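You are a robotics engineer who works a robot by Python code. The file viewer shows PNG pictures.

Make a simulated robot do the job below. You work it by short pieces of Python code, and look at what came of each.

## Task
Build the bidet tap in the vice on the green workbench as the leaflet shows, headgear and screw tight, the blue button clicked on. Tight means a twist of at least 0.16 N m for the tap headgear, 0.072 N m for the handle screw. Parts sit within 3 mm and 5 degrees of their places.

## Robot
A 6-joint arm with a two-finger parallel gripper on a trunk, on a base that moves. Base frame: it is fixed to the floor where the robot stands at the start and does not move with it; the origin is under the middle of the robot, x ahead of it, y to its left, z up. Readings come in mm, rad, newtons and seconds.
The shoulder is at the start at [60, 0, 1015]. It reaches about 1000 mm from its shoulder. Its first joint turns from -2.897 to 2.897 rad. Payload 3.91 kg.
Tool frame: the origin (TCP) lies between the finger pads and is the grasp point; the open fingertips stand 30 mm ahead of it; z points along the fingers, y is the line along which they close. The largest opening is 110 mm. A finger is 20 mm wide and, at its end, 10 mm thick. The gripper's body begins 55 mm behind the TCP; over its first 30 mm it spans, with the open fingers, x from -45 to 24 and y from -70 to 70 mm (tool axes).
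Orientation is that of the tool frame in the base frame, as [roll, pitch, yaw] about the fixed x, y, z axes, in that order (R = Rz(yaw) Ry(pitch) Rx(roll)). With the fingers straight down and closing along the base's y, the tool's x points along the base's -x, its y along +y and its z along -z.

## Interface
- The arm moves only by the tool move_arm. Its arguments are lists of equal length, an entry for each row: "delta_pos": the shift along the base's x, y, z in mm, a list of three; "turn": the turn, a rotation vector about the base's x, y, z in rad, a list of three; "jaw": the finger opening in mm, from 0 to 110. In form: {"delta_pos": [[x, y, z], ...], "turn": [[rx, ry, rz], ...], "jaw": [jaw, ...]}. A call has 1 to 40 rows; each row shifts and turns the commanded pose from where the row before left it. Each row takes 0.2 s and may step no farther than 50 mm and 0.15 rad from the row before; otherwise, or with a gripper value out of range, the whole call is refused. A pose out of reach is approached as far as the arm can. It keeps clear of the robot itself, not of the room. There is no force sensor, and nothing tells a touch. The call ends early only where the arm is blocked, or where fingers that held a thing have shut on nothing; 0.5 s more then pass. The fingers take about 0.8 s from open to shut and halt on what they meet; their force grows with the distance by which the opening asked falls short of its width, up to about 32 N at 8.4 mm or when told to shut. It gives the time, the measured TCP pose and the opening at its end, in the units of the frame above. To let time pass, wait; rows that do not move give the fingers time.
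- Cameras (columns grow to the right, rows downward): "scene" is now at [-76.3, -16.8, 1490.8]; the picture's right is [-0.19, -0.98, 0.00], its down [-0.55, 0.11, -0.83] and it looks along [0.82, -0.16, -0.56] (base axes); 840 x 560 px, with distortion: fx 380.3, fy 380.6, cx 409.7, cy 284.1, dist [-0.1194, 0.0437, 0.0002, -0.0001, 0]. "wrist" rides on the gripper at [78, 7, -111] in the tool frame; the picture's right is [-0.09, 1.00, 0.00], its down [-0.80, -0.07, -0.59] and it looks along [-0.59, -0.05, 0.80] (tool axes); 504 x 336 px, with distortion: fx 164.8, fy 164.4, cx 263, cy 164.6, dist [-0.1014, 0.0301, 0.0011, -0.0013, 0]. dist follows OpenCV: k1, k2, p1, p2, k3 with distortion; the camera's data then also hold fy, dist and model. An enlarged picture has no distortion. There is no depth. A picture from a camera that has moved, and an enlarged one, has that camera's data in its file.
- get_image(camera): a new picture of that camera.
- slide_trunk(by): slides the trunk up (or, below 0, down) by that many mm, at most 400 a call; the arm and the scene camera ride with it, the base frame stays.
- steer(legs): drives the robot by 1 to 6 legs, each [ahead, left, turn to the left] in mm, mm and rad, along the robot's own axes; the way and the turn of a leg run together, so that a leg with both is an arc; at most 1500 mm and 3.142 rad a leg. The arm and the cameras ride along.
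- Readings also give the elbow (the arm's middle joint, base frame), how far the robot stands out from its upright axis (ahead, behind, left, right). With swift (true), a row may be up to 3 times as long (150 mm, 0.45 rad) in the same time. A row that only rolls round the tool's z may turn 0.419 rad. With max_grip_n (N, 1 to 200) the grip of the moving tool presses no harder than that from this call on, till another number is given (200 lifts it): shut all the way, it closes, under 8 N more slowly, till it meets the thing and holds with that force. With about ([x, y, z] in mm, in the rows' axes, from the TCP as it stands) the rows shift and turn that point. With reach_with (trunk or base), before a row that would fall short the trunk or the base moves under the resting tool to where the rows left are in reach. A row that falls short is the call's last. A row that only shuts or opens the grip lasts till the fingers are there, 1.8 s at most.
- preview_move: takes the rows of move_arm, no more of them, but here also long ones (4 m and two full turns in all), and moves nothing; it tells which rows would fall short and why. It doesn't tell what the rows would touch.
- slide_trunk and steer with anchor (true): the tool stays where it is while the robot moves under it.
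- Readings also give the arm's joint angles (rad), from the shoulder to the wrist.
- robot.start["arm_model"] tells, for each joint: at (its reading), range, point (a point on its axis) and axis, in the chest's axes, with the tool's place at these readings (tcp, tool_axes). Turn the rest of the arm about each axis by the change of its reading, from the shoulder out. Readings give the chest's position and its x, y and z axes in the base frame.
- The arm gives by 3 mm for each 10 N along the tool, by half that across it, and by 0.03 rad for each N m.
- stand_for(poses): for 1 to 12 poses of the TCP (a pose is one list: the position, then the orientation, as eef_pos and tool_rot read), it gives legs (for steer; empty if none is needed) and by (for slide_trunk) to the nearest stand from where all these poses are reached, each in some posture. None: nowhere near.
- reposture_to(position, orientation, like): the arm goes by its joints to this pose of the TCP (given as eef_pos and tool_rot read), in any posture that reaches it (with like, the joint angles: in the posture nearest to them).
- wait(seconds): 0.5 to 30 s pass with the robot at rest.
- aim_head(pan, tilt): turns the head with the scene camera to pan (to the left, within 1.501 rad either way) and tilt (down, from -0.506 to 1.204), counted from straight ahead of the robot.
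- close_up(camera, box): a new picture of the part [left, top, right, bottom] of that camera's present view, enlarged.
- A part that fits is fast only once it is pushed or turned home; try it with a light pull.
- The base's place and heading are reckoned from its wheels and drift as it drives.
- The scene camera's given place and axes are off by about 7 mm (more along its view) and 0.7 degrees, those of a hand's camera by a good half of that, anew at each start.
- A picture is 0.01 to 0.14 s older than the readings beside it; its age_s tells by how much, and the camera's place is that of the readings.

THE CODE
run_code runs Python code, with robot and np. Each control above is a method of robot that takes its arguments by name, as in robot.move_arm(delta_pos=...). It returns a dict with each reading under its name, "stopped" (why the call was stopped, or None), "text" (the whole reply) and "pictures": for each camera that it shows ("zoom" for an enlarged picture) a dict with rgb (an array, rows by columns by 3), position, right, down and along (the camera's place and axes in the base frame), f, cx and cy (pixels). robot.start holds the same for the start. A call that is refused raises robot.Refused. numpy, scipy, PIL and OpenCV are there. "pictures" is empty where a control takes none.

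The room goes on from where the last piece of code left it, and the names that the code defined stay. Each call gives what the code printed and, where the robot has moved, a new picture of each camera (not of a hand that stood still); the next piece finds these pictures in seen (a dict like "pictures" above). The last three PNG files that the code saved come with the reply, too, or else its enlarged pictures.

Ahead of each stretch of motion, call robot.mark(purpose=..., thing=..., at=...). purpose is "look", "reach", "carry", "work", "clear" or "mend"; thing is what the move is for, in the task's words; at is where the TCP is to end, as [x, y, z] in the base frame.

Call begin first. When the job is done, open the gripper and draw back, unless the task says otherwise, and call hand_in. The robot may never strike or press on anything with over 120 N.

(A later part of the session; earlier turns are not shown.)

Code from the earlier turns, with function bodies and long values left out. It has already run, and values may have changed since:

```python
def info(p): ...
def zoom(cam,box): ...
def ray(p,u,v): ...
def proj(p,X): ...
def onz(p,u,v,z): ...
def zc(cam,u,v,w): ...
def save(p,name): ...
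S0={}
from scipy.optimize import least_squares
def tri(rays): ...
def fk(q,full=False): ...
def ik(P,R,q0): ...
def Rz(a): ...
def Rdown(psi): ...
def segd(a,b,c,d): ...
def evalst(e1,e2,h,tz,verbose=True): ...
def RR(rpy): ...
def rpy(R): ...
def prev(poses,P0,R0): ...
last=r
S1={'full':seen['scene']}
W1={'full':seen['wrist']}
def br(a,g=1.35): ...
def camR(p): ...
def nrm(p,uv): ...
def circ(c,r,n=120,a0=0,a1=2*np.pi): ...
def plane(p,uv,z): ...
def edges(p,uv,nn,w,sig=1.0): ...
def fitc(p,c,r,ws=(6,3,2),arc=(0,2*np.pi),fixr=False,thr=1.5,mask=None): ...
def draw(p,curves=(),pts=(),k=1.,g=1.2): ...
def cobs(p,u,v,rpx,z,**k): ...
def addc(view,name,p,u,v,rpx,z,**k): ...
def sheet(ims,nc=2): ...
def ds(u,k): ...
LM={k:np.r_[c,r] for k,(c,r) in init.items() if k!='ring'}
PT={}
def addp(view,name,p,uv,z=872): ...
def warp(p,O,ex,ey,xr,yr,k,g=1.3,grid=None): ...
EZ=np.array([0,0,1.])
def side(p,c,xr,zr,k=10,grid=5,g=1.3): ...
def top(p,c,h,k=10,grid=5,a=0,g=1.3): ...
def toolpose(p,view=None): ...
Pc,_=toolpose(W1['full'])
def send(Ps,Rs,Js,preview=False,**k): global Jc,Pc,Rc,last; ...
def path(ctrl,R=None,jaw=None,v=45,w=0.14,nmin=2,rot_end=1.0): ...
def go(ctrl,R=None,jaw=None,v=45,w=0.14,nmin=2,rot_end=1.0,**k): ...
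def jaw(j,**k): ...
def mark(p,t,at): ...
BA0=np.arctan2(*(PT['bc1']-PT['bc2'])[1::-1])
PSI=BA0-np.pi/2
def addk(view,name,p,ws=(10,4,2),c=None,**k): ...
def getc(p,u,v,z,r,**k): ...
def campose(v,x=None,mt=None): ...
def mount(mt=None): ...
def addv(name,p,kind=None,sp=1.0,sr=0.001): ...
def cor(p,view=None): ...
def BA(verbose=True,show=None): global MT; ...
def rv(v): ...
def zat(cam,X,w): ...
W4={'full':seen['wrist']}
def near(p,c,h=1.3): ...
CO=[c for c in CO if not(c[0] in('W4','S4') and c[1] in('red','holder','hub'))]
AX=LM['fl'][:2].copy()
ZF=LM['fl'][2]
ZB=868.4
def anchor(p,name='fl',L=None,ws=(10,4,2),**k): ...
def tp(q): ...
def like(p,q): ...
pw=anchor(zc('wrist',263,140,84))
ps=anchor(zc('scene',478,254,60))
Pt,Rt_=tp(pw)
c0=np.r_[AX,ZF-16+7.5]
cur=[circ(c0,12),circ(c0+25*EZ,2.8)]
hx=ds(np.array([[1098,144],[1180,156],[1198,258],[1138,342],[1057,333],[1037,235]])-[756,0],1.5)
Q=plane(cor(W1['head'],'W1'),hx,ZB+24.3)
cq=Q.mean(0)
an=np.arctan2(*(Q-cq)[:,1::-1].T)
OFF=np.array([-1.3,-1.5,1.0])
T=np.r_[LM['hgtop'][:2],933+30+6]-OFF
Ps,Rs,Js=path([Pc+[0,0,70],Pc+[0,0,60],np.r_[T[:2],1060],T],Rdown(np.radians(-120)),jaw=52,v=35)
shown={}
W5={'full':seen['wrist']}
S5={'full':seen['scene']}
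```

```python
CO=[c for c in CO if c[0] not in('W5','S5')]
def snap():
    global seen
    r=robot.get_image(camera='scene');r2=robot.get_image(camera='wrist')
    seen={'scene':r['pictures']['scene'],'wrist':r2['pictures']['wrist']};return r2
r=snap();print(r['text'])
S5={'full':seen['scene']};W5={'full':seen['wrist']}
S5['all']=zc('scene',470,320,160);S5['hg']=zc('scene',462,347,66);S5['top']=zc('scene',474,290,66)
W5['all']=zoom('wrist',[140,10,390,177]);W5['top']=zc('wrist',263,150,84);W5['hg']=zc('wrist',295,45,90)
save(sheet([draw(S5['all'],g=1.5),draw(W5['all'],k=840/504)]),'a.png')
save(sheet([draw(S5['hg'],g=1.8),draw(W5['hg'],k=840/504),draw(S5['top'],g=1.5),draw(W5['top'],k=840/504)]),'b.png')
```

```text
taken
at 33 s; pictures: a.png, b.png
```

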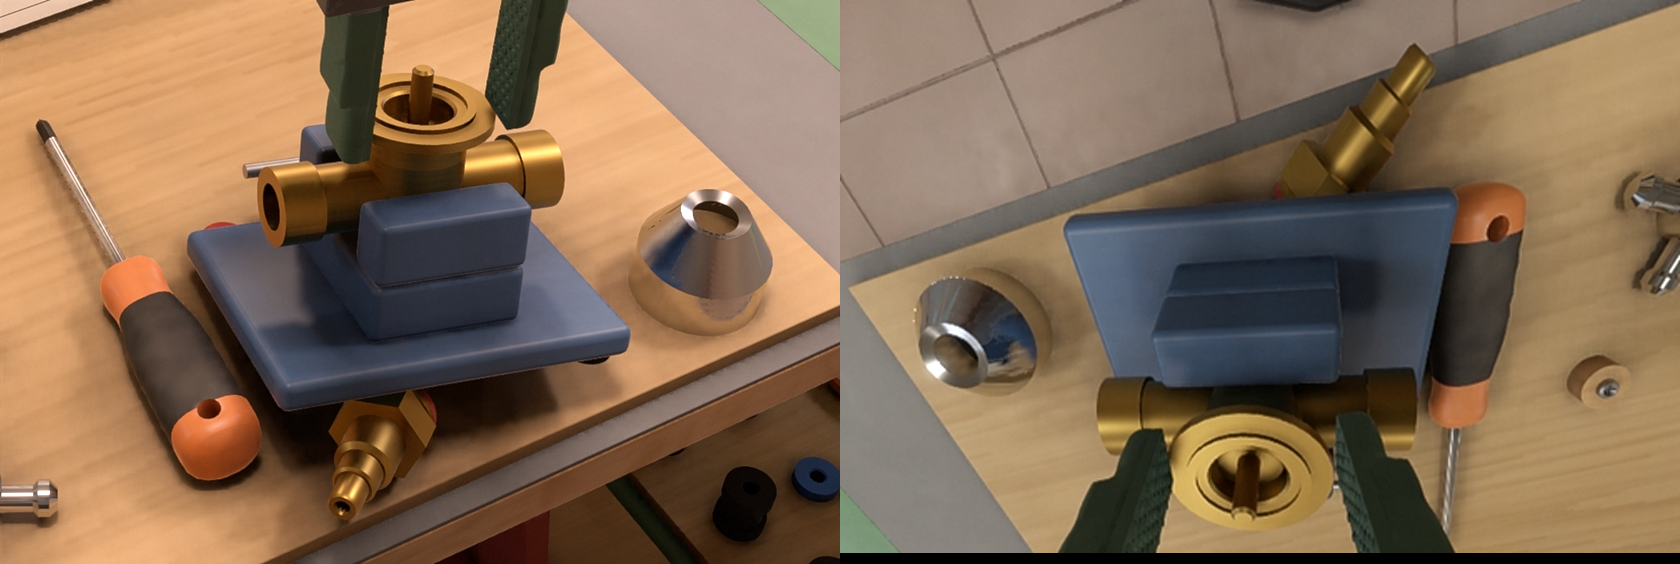

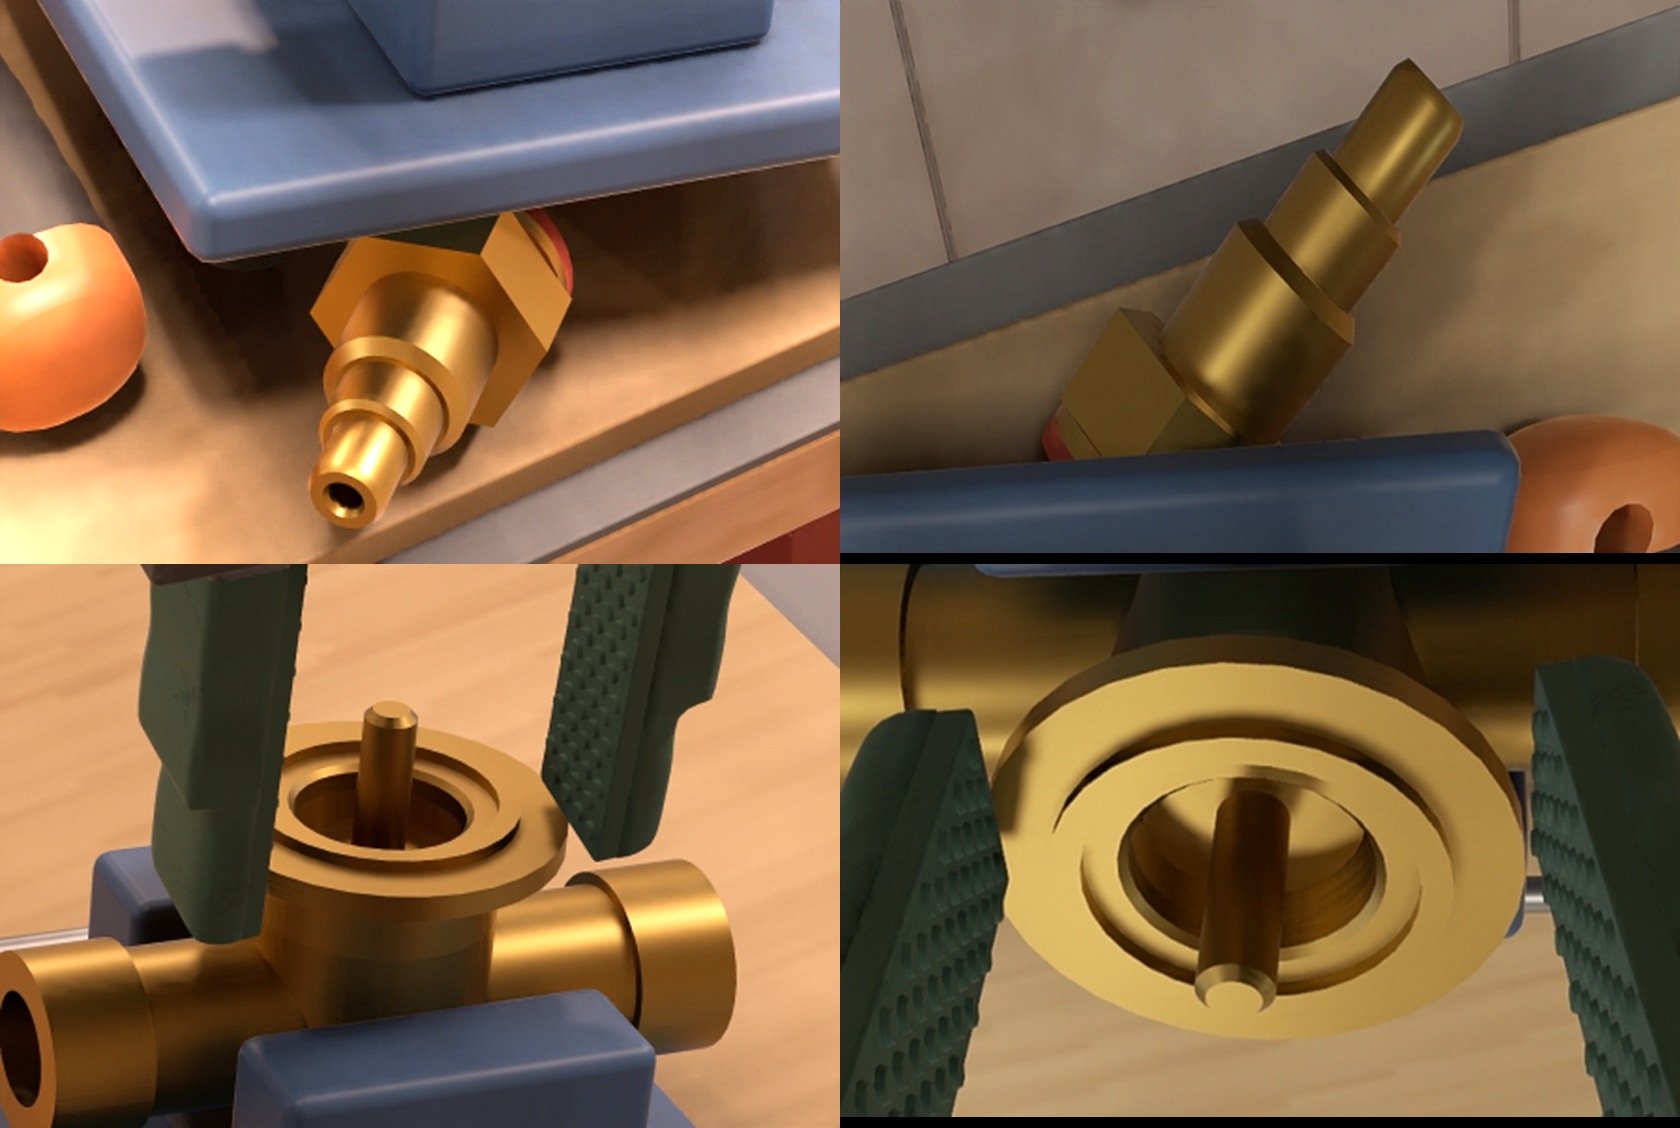

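```python
ex,ey=Rz(BA0)[:,0],Rz(BA0)[:,1];O=np.r_[AX,ZB]
a=warp(cor(W1['all'],'W1'),O+12*EZ,ex,ey,(-85,85),(-65,80),4.5,grid=10)
b=warp(cor(W4['vice'],'W4'),O+12*EZ,ex,ey,(-85,85),(-65,80),4.5,grid=10)
c=warp(cor(S1['vice'],'S1'),O+62*EZ,ex,ey,(-85,85),(-65,80),4.5,grid=10,g=1.6)
d=warp(cor(W1['vice'],'W1'),O+62*EZ,ex,ey,(-85,85),(-65,80),4.5,grid=10)
save(sheet([a,b,c,d]),'a.png')
e=warp(cor(S1['vice'],'S1'),O-38*ey,ex,EZ,(-60,60),(0,110),7,grid=10,g=1.6)
f=warp(cor(S0['vice'],'S0'),O-30*ex,-ey,EZ,(-70,50),(0,110),7,grid=10,g=1.6)
save(sheet([e,f]),'b.png')
def T2(*a):
    X,r=tri([ray(cor(p,v),*uv) for p,v,uv in a]);return (Rz(BA0).T@(X-O)).round(1),r
print('Tbar near end',T2((S0['vice'],'S0',(148,366)),(S1['vice'],'S1',(135,180))))
print('pipe near end',T2((S0['vice'],'S0',(410,325)),(S1['vice'],'S1',(233.5,286.5))))
print('front jaw near-front top',T2((S0['vice'],'S0',(570,252)),(S1['vice'],'S1',(431,320))))
print('base near-back top',T2((S0['vice'],'S0',(195,482)),(S1['vice'],'S1',(68,300))))
print(last['text'])
```

```text
Tbar near end (array([-39.8,  68.9,  30.6]), [0.25, 0.25])
pipe near end (array([-56. ,  -0.1,  56.5]), [0.04, 0.04])
front jaw near-front top (array([-27.7, -37.9,  64.5]), [0.52, 0.52])
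base near-back top (array([-67.3,  53.3,  13.6]), [0.25, 0.25])
time_s: 27.8
eef_pos: [818.3, -327.4, 1006.3]
tool_rot: [-3.134, 0.004, -2.057]
finger_gap: 52.1
joint angles: [-1.428, 0.574, 0.0, 1.417, -0.007, 1.147, 0.019]
elbow: [619.8, -573.9, 1405.1]
joints allow a turn about the tool's z of: [2.967, -2.967]
trunk travel left (down, up): [-430.0, 110.0]
robot x, y, heading: [476.3, -722.8, -0.323]
stands out: [280.0, 280.0, 542.0, 280.0]
chest position: [475.3, -724.6, 1014.9]
chest axes: [[0.9481, -0.318, 0.0002], [0.318, 0.9481, -0.0017], [0.0003, 0.0016, 1.0]]
head pan, tilt: [1.121, 0.75]
stopped in row 9: the arm was blocked; the commanded pose is now the measured one
at 33 s; pictures: a.png, b.png
```

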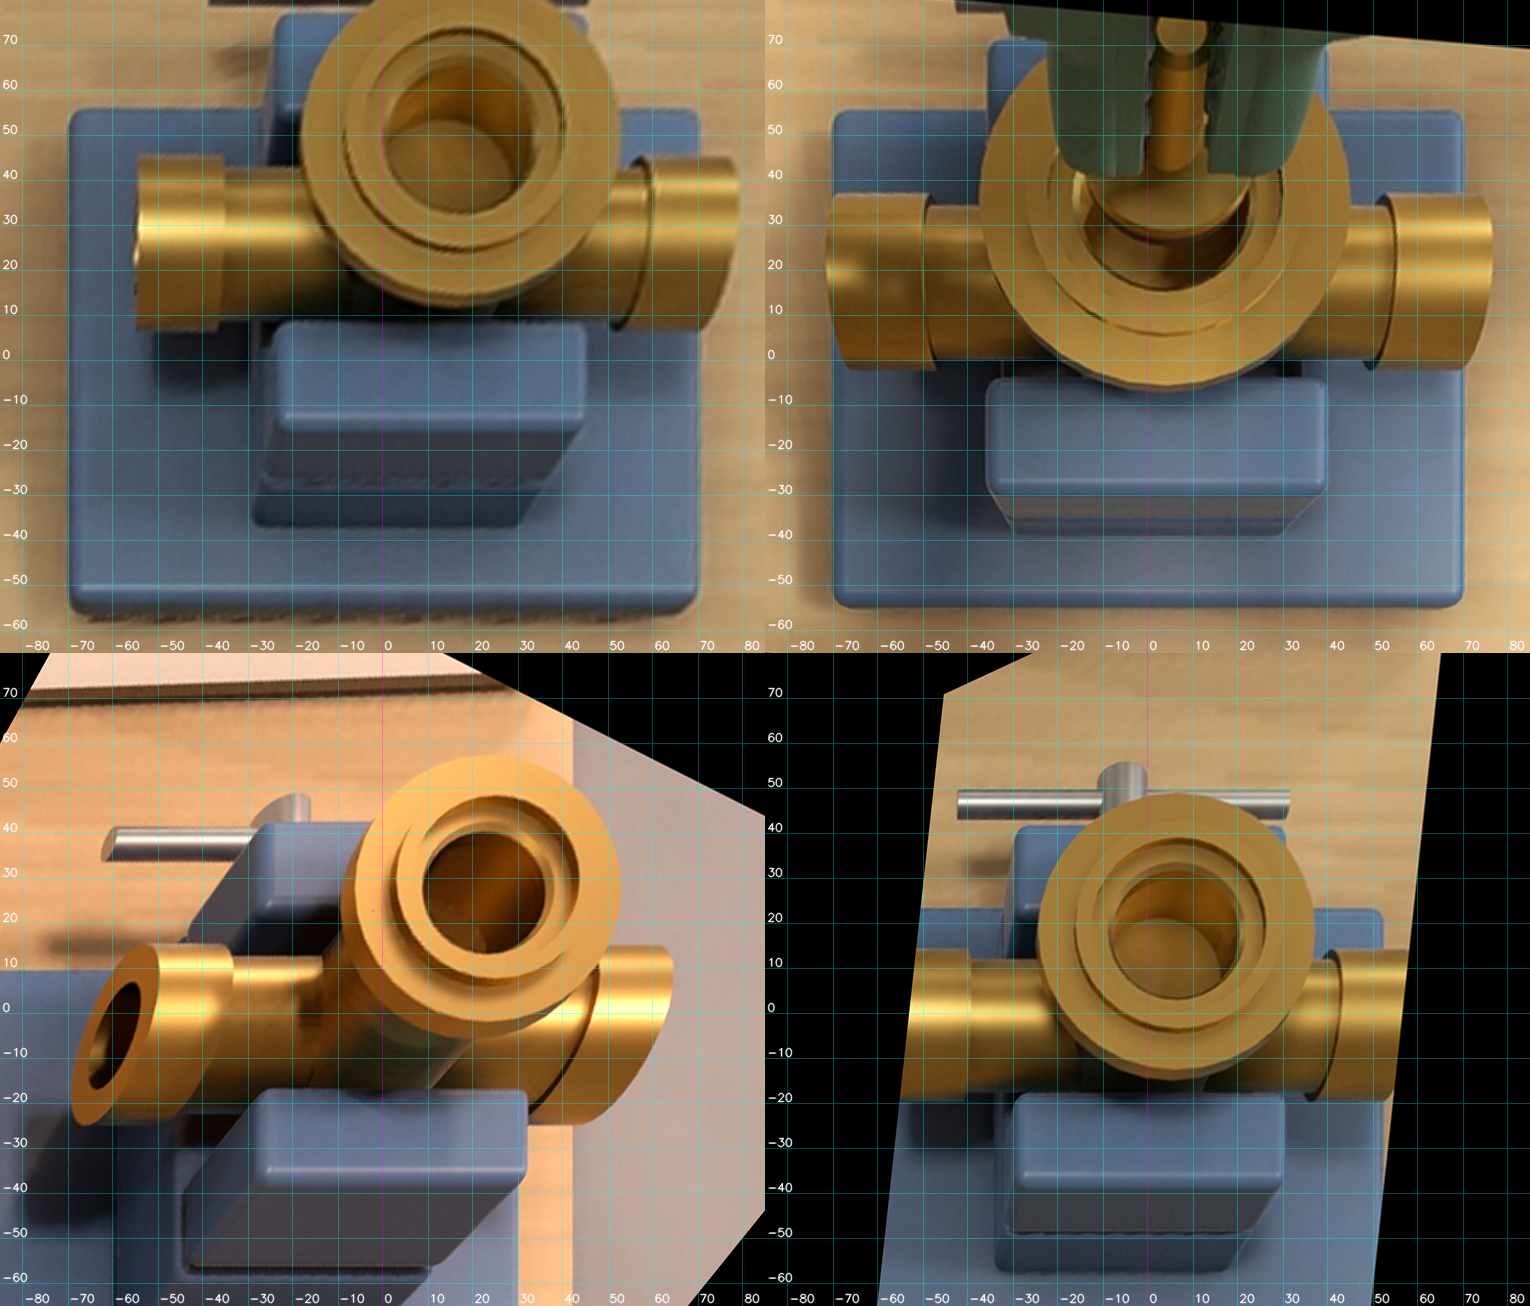

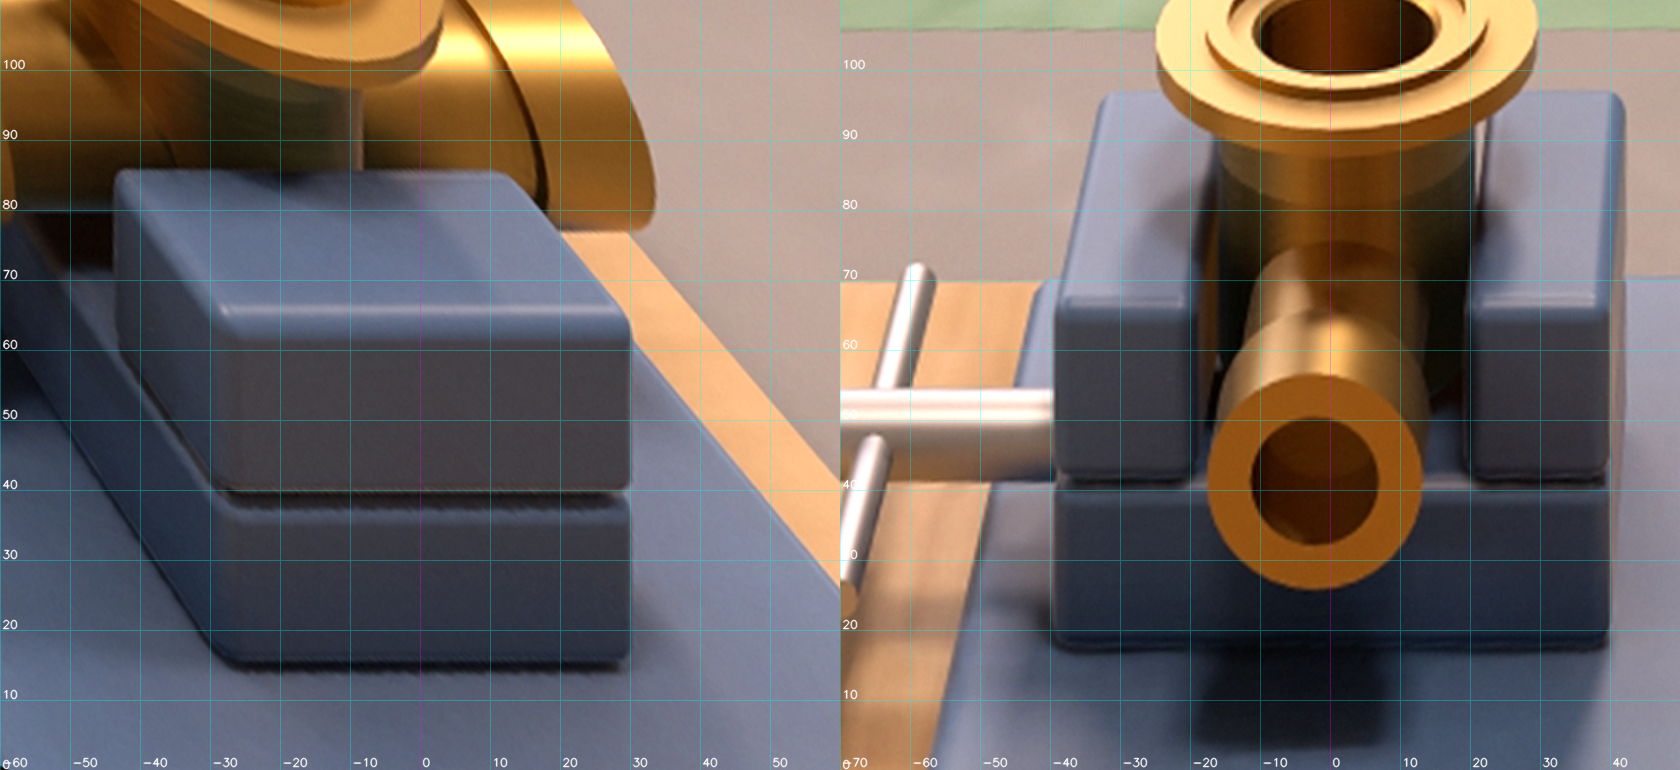

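```python
addv('W5',W5['full']);addv('S5',S5['full']);shown={}
S5['p']=zc('scene',378,348,80);addk('S5','holder',S5['p']);addk('S5','hub',S5['p'],ws=(6,3,2));S5['c']=zat('scene',LM['covtop'],70);addk('S5','covtop',S5['c'],ws=(6,3,2))
for n in('holder','blue','hub','covtop'):
    W5[n]=zat('wrist',LM[n],84);addk('W5',n,W5[n],ws=(8,3,2),thr=.8)
save(sheet([draw(p,pts=E,k=560/p['rgb'].shape[1],g=1.4) for p,E in shown.values()],3),'a.png')
def fitrigid(obs,t0,R0):
    def f(x):
        R=rv(x[3:])@R0;return np.concatenate([(proj(p,x[:3]+R@np.array(X,float))[0]-uv)*np.linalg.norm(x[:3]-p['position'])/p['f'] for p,X,uv in obs])
    s=least_squares(f,np.r_[t0,0,0,0],x_scale=[1,1,1,.01,.01,.01]);print('res',s.fun.round(1));return s.x[:3],rv(s.x[3:])@R0
k=840/504
def vobs():
    sa,st,wa,wt=cor(S5['all'],'S5'),cor(S5['top'],'S5'),cor(W5['all'],'W5'),cor(W5['top'],'W5')
    return [(st,(0,0,107),(391,145)),(wt,(0,0,107),ds((394,436),k)),(sa,(-56,0,56.5),(271,208)),(sa,(-28.5,-38.3,65),(381,229)),(wa,(-28.5,-38.3,65),ds((495,327),k)),(sa,(28.5,-38.3,65),(528,206)),(wa,(28.5,-38.3,65),ds((318,337),k)),
 (sa,(-68.3,-53.5,14.3),(287,386)),(wa,(-68.3,-53.5,14.3),ds((612,201),k)),(sa,(68.3,-53.5,14.3),(627,329)),(wa,(68.3,-53.5,14.3),ds((229,228),k)),(sa,(-68.3,53.5,14.3),(191,236))]
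tv,Rv=fitrigid(vobs(),[810,-340,885],Rz(-.5))
print(tv,np.degrees(rpy(Rv)))
Pt,Rt_=toolpose(W5['full'],'W5');print(Pt,np.degrees(rpy(Rt_)))
for sx in(-10,10):
    for sy in(-26,26): print('tip in vice',(Rv.T@(Pt+Rt_@[sx,sy,30]-tv)).round(1))
for sx in(-60,60):
    for sy in(-45,45): print('foot',sx,sy,(tv+Rv@[sx,sy,0]).round(1))
print('red in vice',Rv.T@(LM['red'][:3]-tv))
```

```text
S5 holder [0.12 0.06 0.  ] 11.01 116
S5 hub [0.07 0.02 0.  ] 13.0 105
S5 covtop [ 0.42 -0.12  0.  ] 13.5 102
W5 holder [0.2  0.31 0.  ] 11.03 117
W5 blue [0.09 0.44 0.  ] 9.01 107
W5 hub [0.25 0.2  0.  ] 13.02 108
W5 covtop [ 0.24 -0.39  0.  ] 13.51 117
res [-0.2  0.3  0.7 -0.1 -0.  -0.3  0.8  0.7  0.8  1.6  0.1  1.3 -1.8  0.7 -0.8  1.3  0.9 -0.1  0.3  1.1 -1.5  0.5 -0.7 -0.7]
[ 808.43154383 -331.208502    885.83838662] [-14.27127348   4.87539854 -28.90949287]
[ 817.3521285  -326.23950594 1006.64019616] [-179.63694346    0.14197006 -117.91506303]
tip in vice [23.6 -4.4 95.2]
tip in vice [-28.2  -4.1  90.4]
tip in vice [ 23.9 -23.8  90.2]
tip in vice [-27.9 -23.5  85.4]
foot -60 -45 [ 735.8 -340.9  902. ]
foot -60 45 [ 776.4 -263.7  879.9]
foot 60 -45 [ 840.5 -398.7  891.8]
foot 60 45 [ 881.  -321.5  869.7]
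red in vice [-45.17764266  61.77659376   5.93128109]
at 33 s; pictures: a.png
```

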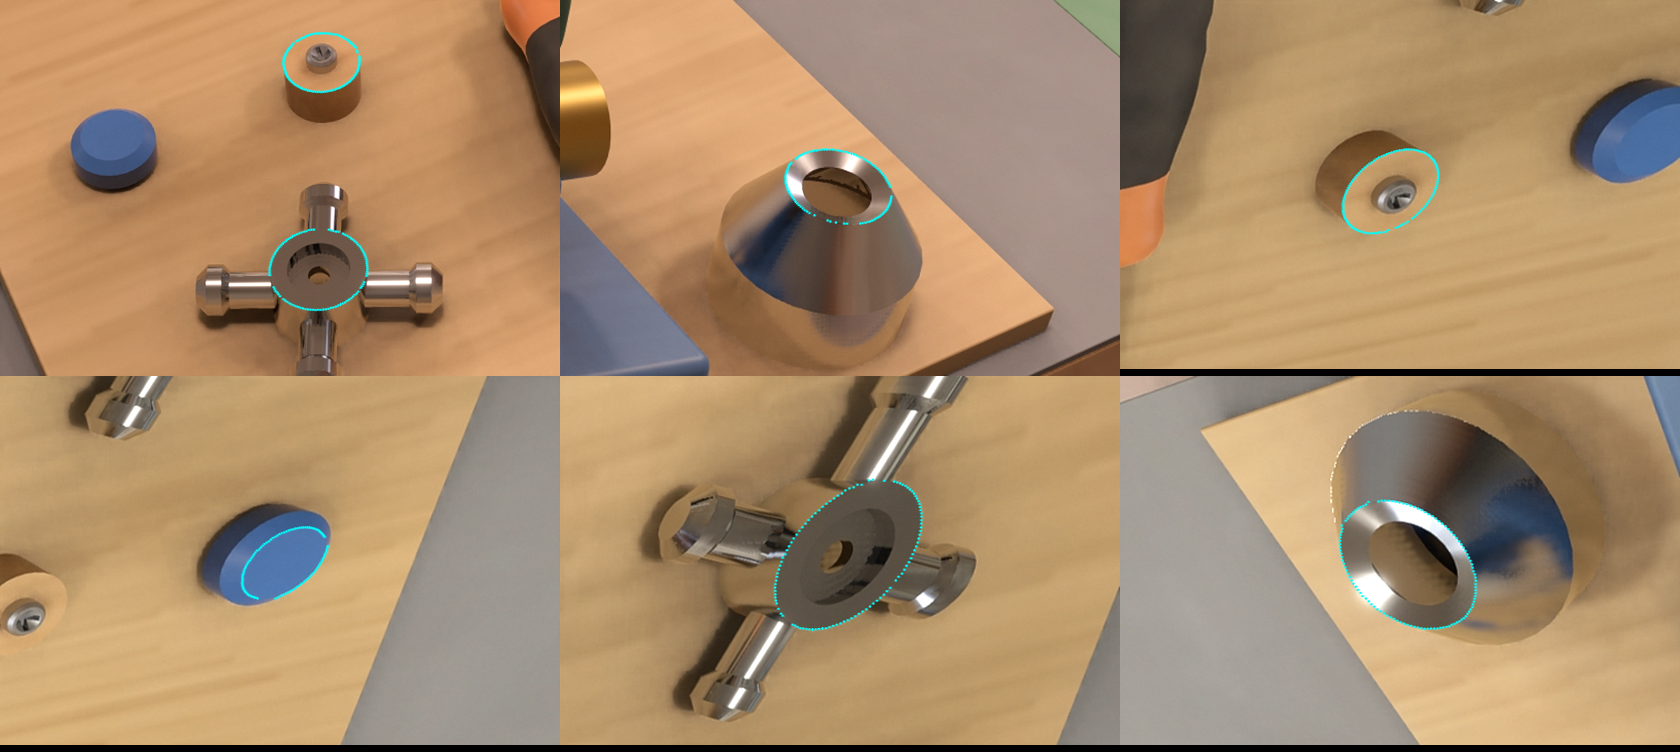

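```python
BA(False)
Pt,Rt_=toolpose(W5['full'],'W5')
Pc=Pt-OFF;Rc=RR(last['tool_rot']);Jc=52.
_send=send
class Halt(Exception): pass
def send(Ps,Rs,Js,preview=False,**k):
    global Pc,Rc
    r=_send(Ps,Rs,Js,preview,**k)
    if not preview and r['stopped']:
        Pc=np.array(r['eef_pos'])-[-1.2,-1.7,0];Rc=RR(r['tool_rot']);raise Halt(r['stopped'])
    return r
def opn(j):
    jaw(j)
    if abs(last['finger_gap']-j)>3.1: raise Halt('fingers did not open')
Rg=Rv@Rdown(np.pi)
mark('mend','vice with the tap body',tv+Rv@[0,0,72])
opn(104)
T=tv+Rv@[0,0,118]-OFF
print(go([(Pc+T)/2+[0,0,15],T],Rg,preview=True))
go([(Pc+T)/2+[0,0,15],T],Rg);
```

```text
t=33.8 rows=1 stop=None cmd=[ 818.44 -324.46 1005.42] eef-cmd=[-0.3 -3.3  0.7] rot_err=[3. 9. 2.] gap=104.2 q=[-1.424, 0.574, 0.0, 1.415, 0.002, 1.148, 0.012] trunk=[-430.0, 110.0]
every row is in reach
t=36.9 rows=14 stop=None cmd=[ 832.3  -308.94  998.78] eef-cmd=[-0.8 -2.5 -0.5] rot_err=[ 3. -6.  1.] gap=104.2 q=[-1.382, 0.733, 0.0, 1.173, 0.079, 1.482, 1.538] trunk=[-430.0, 110.0]
at 37 s; pictures: scene, wrist
```

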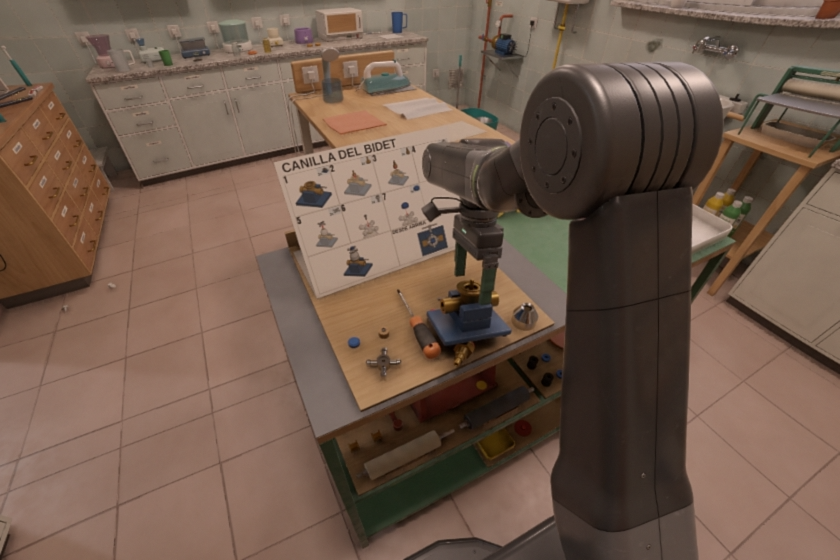

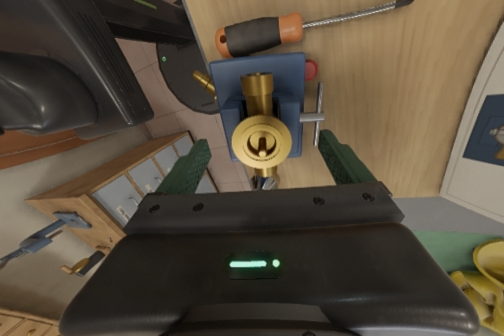

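```python
W6={'full':seen['wrist']};W6['all']=zoom('wrist',[170,50,356,174]);W6['sd']=zoom('wrist',[205,0,425,147]);W6['sdh']=zoom('wrist',[205,0,325,80]);S6={'all':zc('scene',470,312,160)}
def rect(x,y,z):
    t=np.linspace(-1,1,40);o=np.ones(40)
    return np.concatenate([np.c_[x*t,y*o,z*o],np.c_[x*t,-y*o,z*o],np.c_[x*o,y*t,z*o],np.c_[-x*o,y*t,z*o]])
def vmodel(t,R): return [t+C@R.T for C in (rect(70,55,13),rect(30,39.5,64.5),circ([0,0,90.5],28),circ([0,0,107],2.8))]
save(sheet([draw(cor(W6['all']),vmodel(tv,Rv),k=840/504),draw(cor(S6['all']),vmodel(tv,Rv))]),'a.png')
Pt,Rt_=toolpose(W6['full']);print(Rv.T@(Pt-tv),Pt-Pc)
```

```text
[  0.58213751  -0.13715966 116.98576535] [-1.0479907  -2.07663489  0.00483555]
at 37 s; pictures: a.png
```

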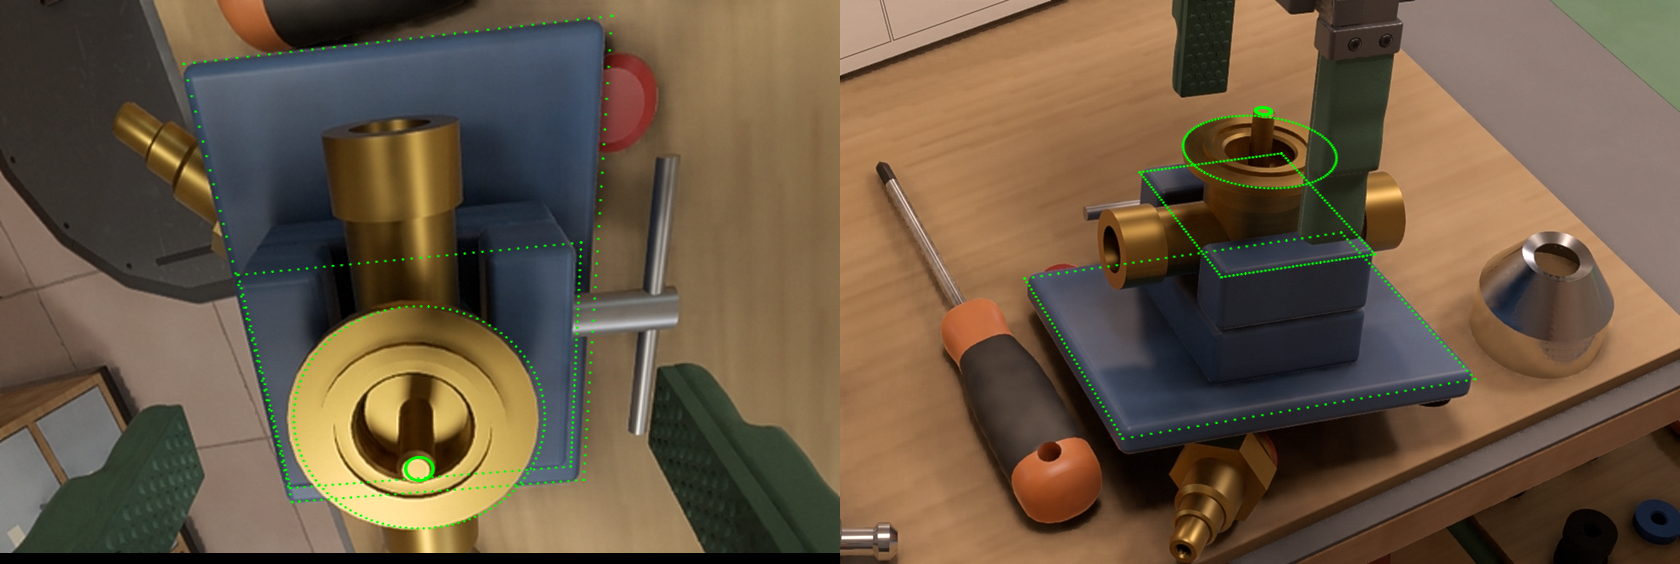

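```python
T=Pc+Rc@[0.5,-0.9,45]
mark('mend','vice with the tap body',T)
go([T],v=15,jaw=96)
jaw(0,max_grip_n=200)
if 75<last['finger_gap']<81:
    T=Pc+[2,2,16]
    mark('mend','vice with the tap body',T)
    go([T],v=3)
```

```text
t=38.4 rows=6 stop=None cmd=[ 822.85 -317.39  955.59] eef-cmd=[-0.3 -2.1 -1.4] rot_err=[ 1. -5.  1.] gap=96.6 q=[-1.389, 0.761, 0.0, 1.26, 0.082, 1.367, 1.534] trunk=[-430.0, 110.0]
t=39.5 rows=1 stop=None cmd=[ 822.85 -317.39  955.59] eef-cmd=[-1.1 -2.7 -1.8] rot_err=[ 1.  1. -2.] gap=79.9 q=[-1.389, 0.761, 0.0, 1.26, 0.086, 1.368, 1.532] trunk=[-430.0, 110.0]
t=41.6 rows=8 stop=None cmd=[ 824.85 -315.39  971.59] eef-cmd=[ 0.3 -3.1 -0.9] rot_err=[ 7. -6. -2.] gap=80.0 q=[-1.388, 0.74, 0.0, 1.244, 0.082, 1.396, 1.534] trunk=[-430.0, 110.0]
at 42 s; pictures: scene, wrist
```

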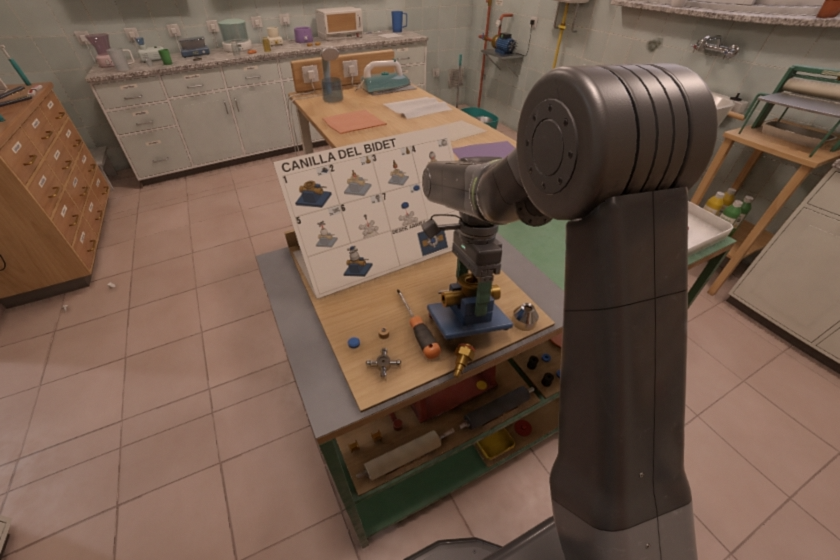

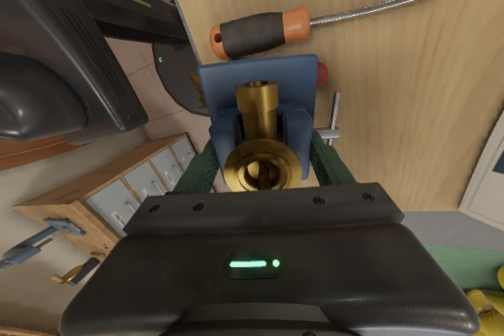

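```python
W7={'full':seen['wrist']};W7['all']=zoom('wrist',[160,50,370,190]);S7={'full':seen['scene'],'all':zc('scene',470,325,170),'hg':zc('scene',464,358,66)}
Pt,Rt_=toolpose(W7['full'])
Rvg=Rt_@Rdown(np.pi).T;tvg=Pt-Rvg@[0,0,72]
save(sheet([draw(cor(W7['all']),vmodel(tvg,Rvg),k=840/504),draw(cor(S7['all']),vmodel(tvg,Rvg)),draw(S7['hg'],g=1.6)]),'a.png')
```

```text
at 42 s; pictures: a.png
```

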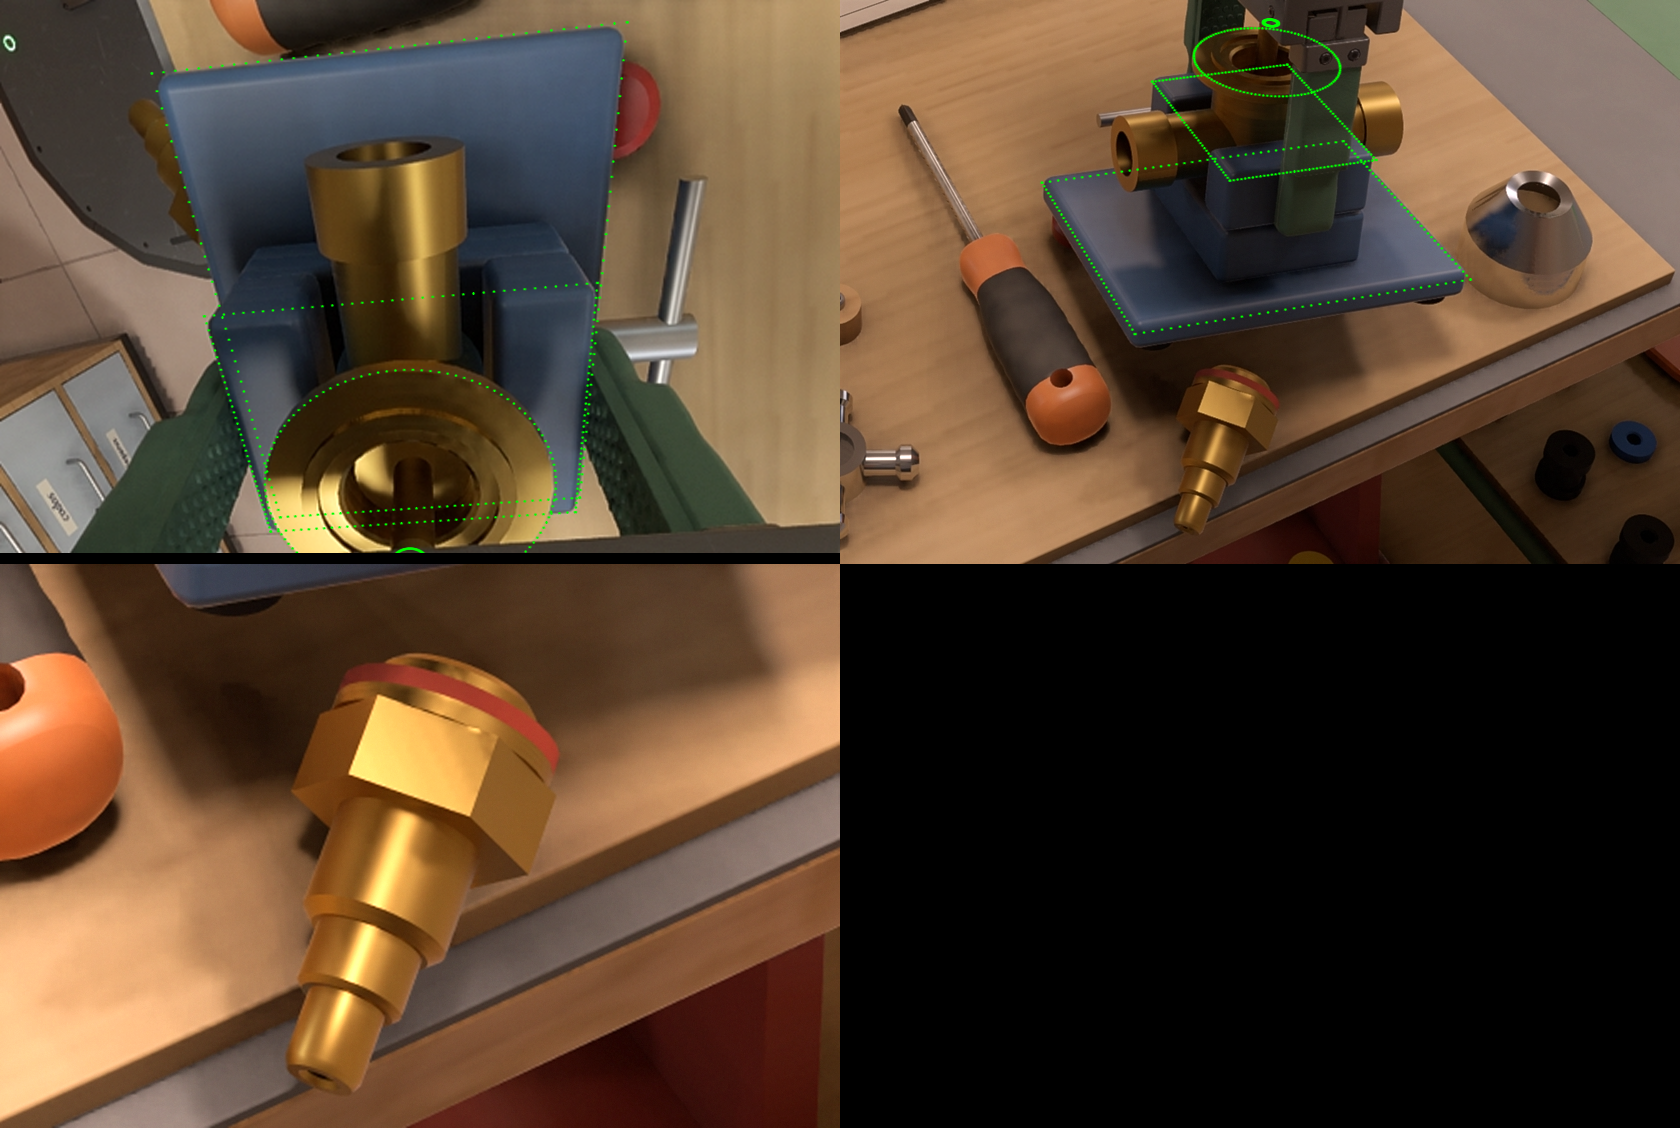

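```python
OFF=np.array([-1.2,-1.8,0.3])
T=O+[0,0,72+7]-OFF
mark('mend','vice with the tap body',T-[0,0,7])
go([Pc+[5,20,55],np.r_[T[:2]+[-10,6],1040],T],Rdown(np.pi+BA0),v=16,rot_end=.7);
```

```text
t=45.7 rows=14 stop=None cmd=[ 924.39 -256.34  947.1 ] eef-cmd=[-0.2 -2.1 -0.9] rot_err=[2. 0. 0.] gap=80.0 q=[-1.319, 0.874, 0.0, 1.059, 0.003, 1.203, 1.302] trunk=[-430.0, 110.0]
at 46 s; pictures: scene, wrist
```

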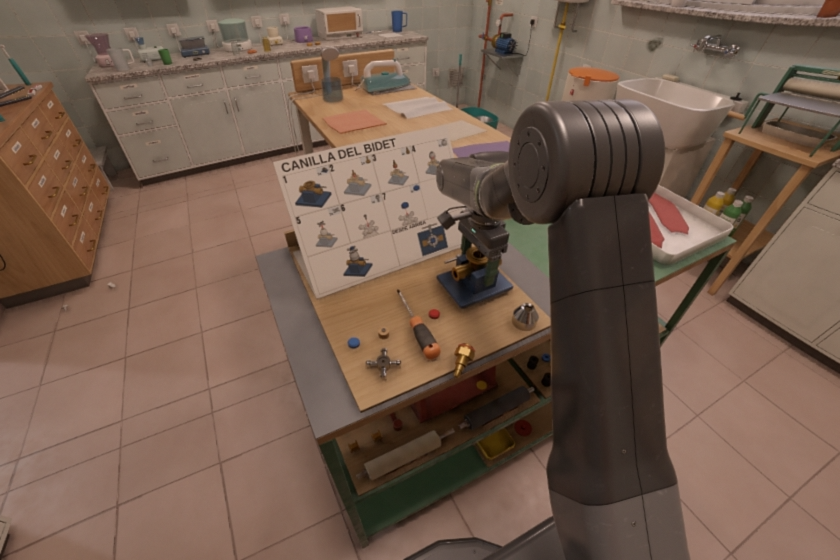

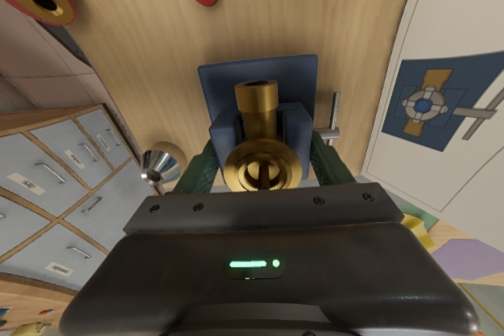

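```python
S8={'full':seen['scene'],'v':zc('scene',474,280,96),'hg':zc('scene',464,358,66)};S8['c']=zat('scene',LM['covtop'],70)
W8={'full':seen['wrist'],'hg':zoom('wrist',[0,0,100,67])}
q=anchor(S8['c'],'covtop',ws=(6,3,2))
save(sheet([draw(like(S8['v'],q),vmodel(O,Rz(BA0)),g=1.7),draw(cor(S1['vice'],'S1'),vmodel(O,Rz(BA0)),g=1.7),draw(W8['hg'],k=1.6,g=1.6)]),'a.png')
```

```text
anchor shift [-0.46 -0.    0.  ] r 13.48 n 103
at 46 s; pictures: a.png
```

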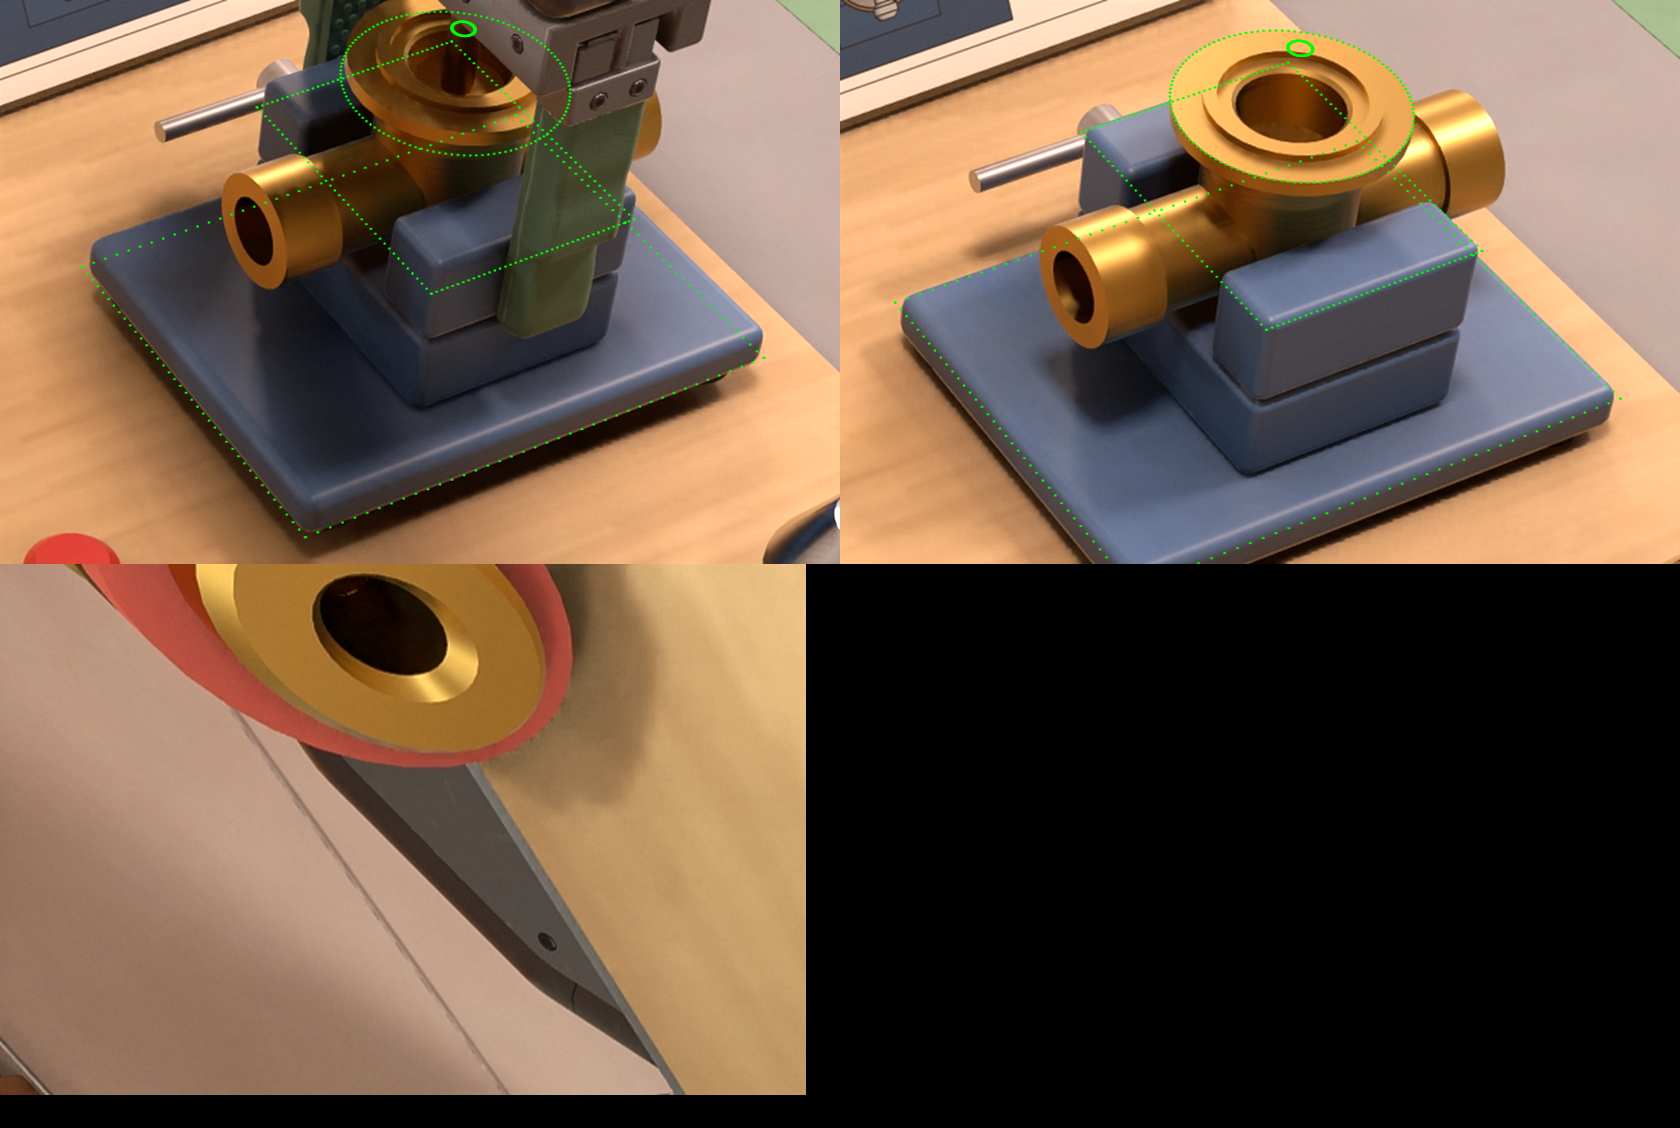

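```python
T=Pc+[0,0,-7.3]
mark('mend','vice with the tap body',T)
go([T],v=2)
opn(100)
ph=cor(S7['hg']);rr=18.55
def hv(a,z): return (rr*np.cos(np.radians(a)),rr*np.sin(np.radians(a)),z)
obs=[(ph,hv(a,z),(u,v-564)) for a,z,u,v in[(180,24.3,292,792),(120,24.3,349,774),(60,24.3,471,814),(0,24.3,528,874),(120,12.3,379,695),(60,12.3,497,735),(0,12.3,555,795),(180,12.3,321,713)]]+[(ph,(0,0,64.7),(318,1076-564)),(cor(W8['hg']),(0,0,0),ds((395,74),1.6))]
z0=np.array([-.87,-.45,-.2]);z0/=np.linalg.norm(z0);x0=np.cross(EZ,z0);x0/=np.linalg.norm(x0)
th,Rh=fitrigid(obs,[785,-365,889],np.stack([x0,np.cross(z0,x0),z0],1))
print(th,Rh.round(3),'az',np.degrees(np.arctan2(Rh[1,2],Rh[0,2])),'el',np.degrees(np.arcsin(Rh[2,2])))
def bf(X): return np.r_[(Rz(BA0).T@(np.array(X)-PT['bc2']))[:2],X[2]-ZB].round(1)
for X in [(0,0,0),(0,0,24.3),(0,0,64.7),hv(240,24.3),hv(300,24.3),(0,-11,40)]: print(X,bf(th+Rh@np.array(X)))
print('bench edge',[bf(plane(cor(S1['c1'],'S1'),uv,ZB-8)[0]) for uv in[(840,190),(100,531),(513,283)]],bf(plane(cor(S1['c2'],'S1'),(160,461),ZB-8)[0]))
print('sd end',bf(plane(cor(S1['sd'],'S1'),(695,520),ZB+16)[0]),'hub',bf(LM['hub'][:3]))
```

```text
t=47.3 rows=7 stop=None cmd=[ 924.39 -256.34  939.8 ] eef-cmd=[ 0.1 -1.4 -0.4] rot_err=[1. 1. 0.] gap=80.0 q=[-1.319, 0.883, 0.0, 1.065, 0.002, 1.192, 1.304] trunk=[-430.0, 110.0]
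t=48.9 rows=1 stop=None cmd=[ 924.39 -256.34  939.8 ] eef-cmd=[ 1.1 -3.2 -0.7] rot_err=[ 6. -6. -2.] gap=100.1 q=[-1.319, 0.887, 0.0, 1.065, 0.0, 1.182, 1.304] trunk=[-430.0, 110.0]
res [-0.2 -0.8  0.1 -0.6  0.  -0.3  0.2 -0.5 -0.4  0.4  0.   0.6 -0.   0.4 -0.5  0.4  0.2  0.4 -0.1  0.3]
[ 767.29734118 -365.11139416  893.75412019] [[ 0.372 -0.278 -0.885]
 [-0.928 -0.118 -0.353]
 [-0.007  0.953 -0.302]] az -158.2620167342059 el -17.592046723990965
(0, 0, 0) [228.8  20.9  25.4]
(0, 0, 24.3) [210.9   6.2  18. ]
(0, 0, 64.7) [181.1 -18.1   5.8]
(np.float64(-9.27500000000001), np.float64(-16.06477124020133), 24.3) [208.7  16.6   2.8]
(np.float64(9.275000000000002), np.float64(-16.06477124020134), 24.3) [220.5   2.2   2.6]
(0, -11, 40) [201.8  -1.1   2.8]
bench edge [array([510.9, -11. ,  -8. ]), array([335.2, -11.4,  -8. ]), array([439.7,  -0.6,  -8. ])] [-84.9 -10.3  -8. ]
sd end [162.8  35.3  16. ] hub [73.7 66.5 18.9]
at 49 s; pictures: scene, wrist
```

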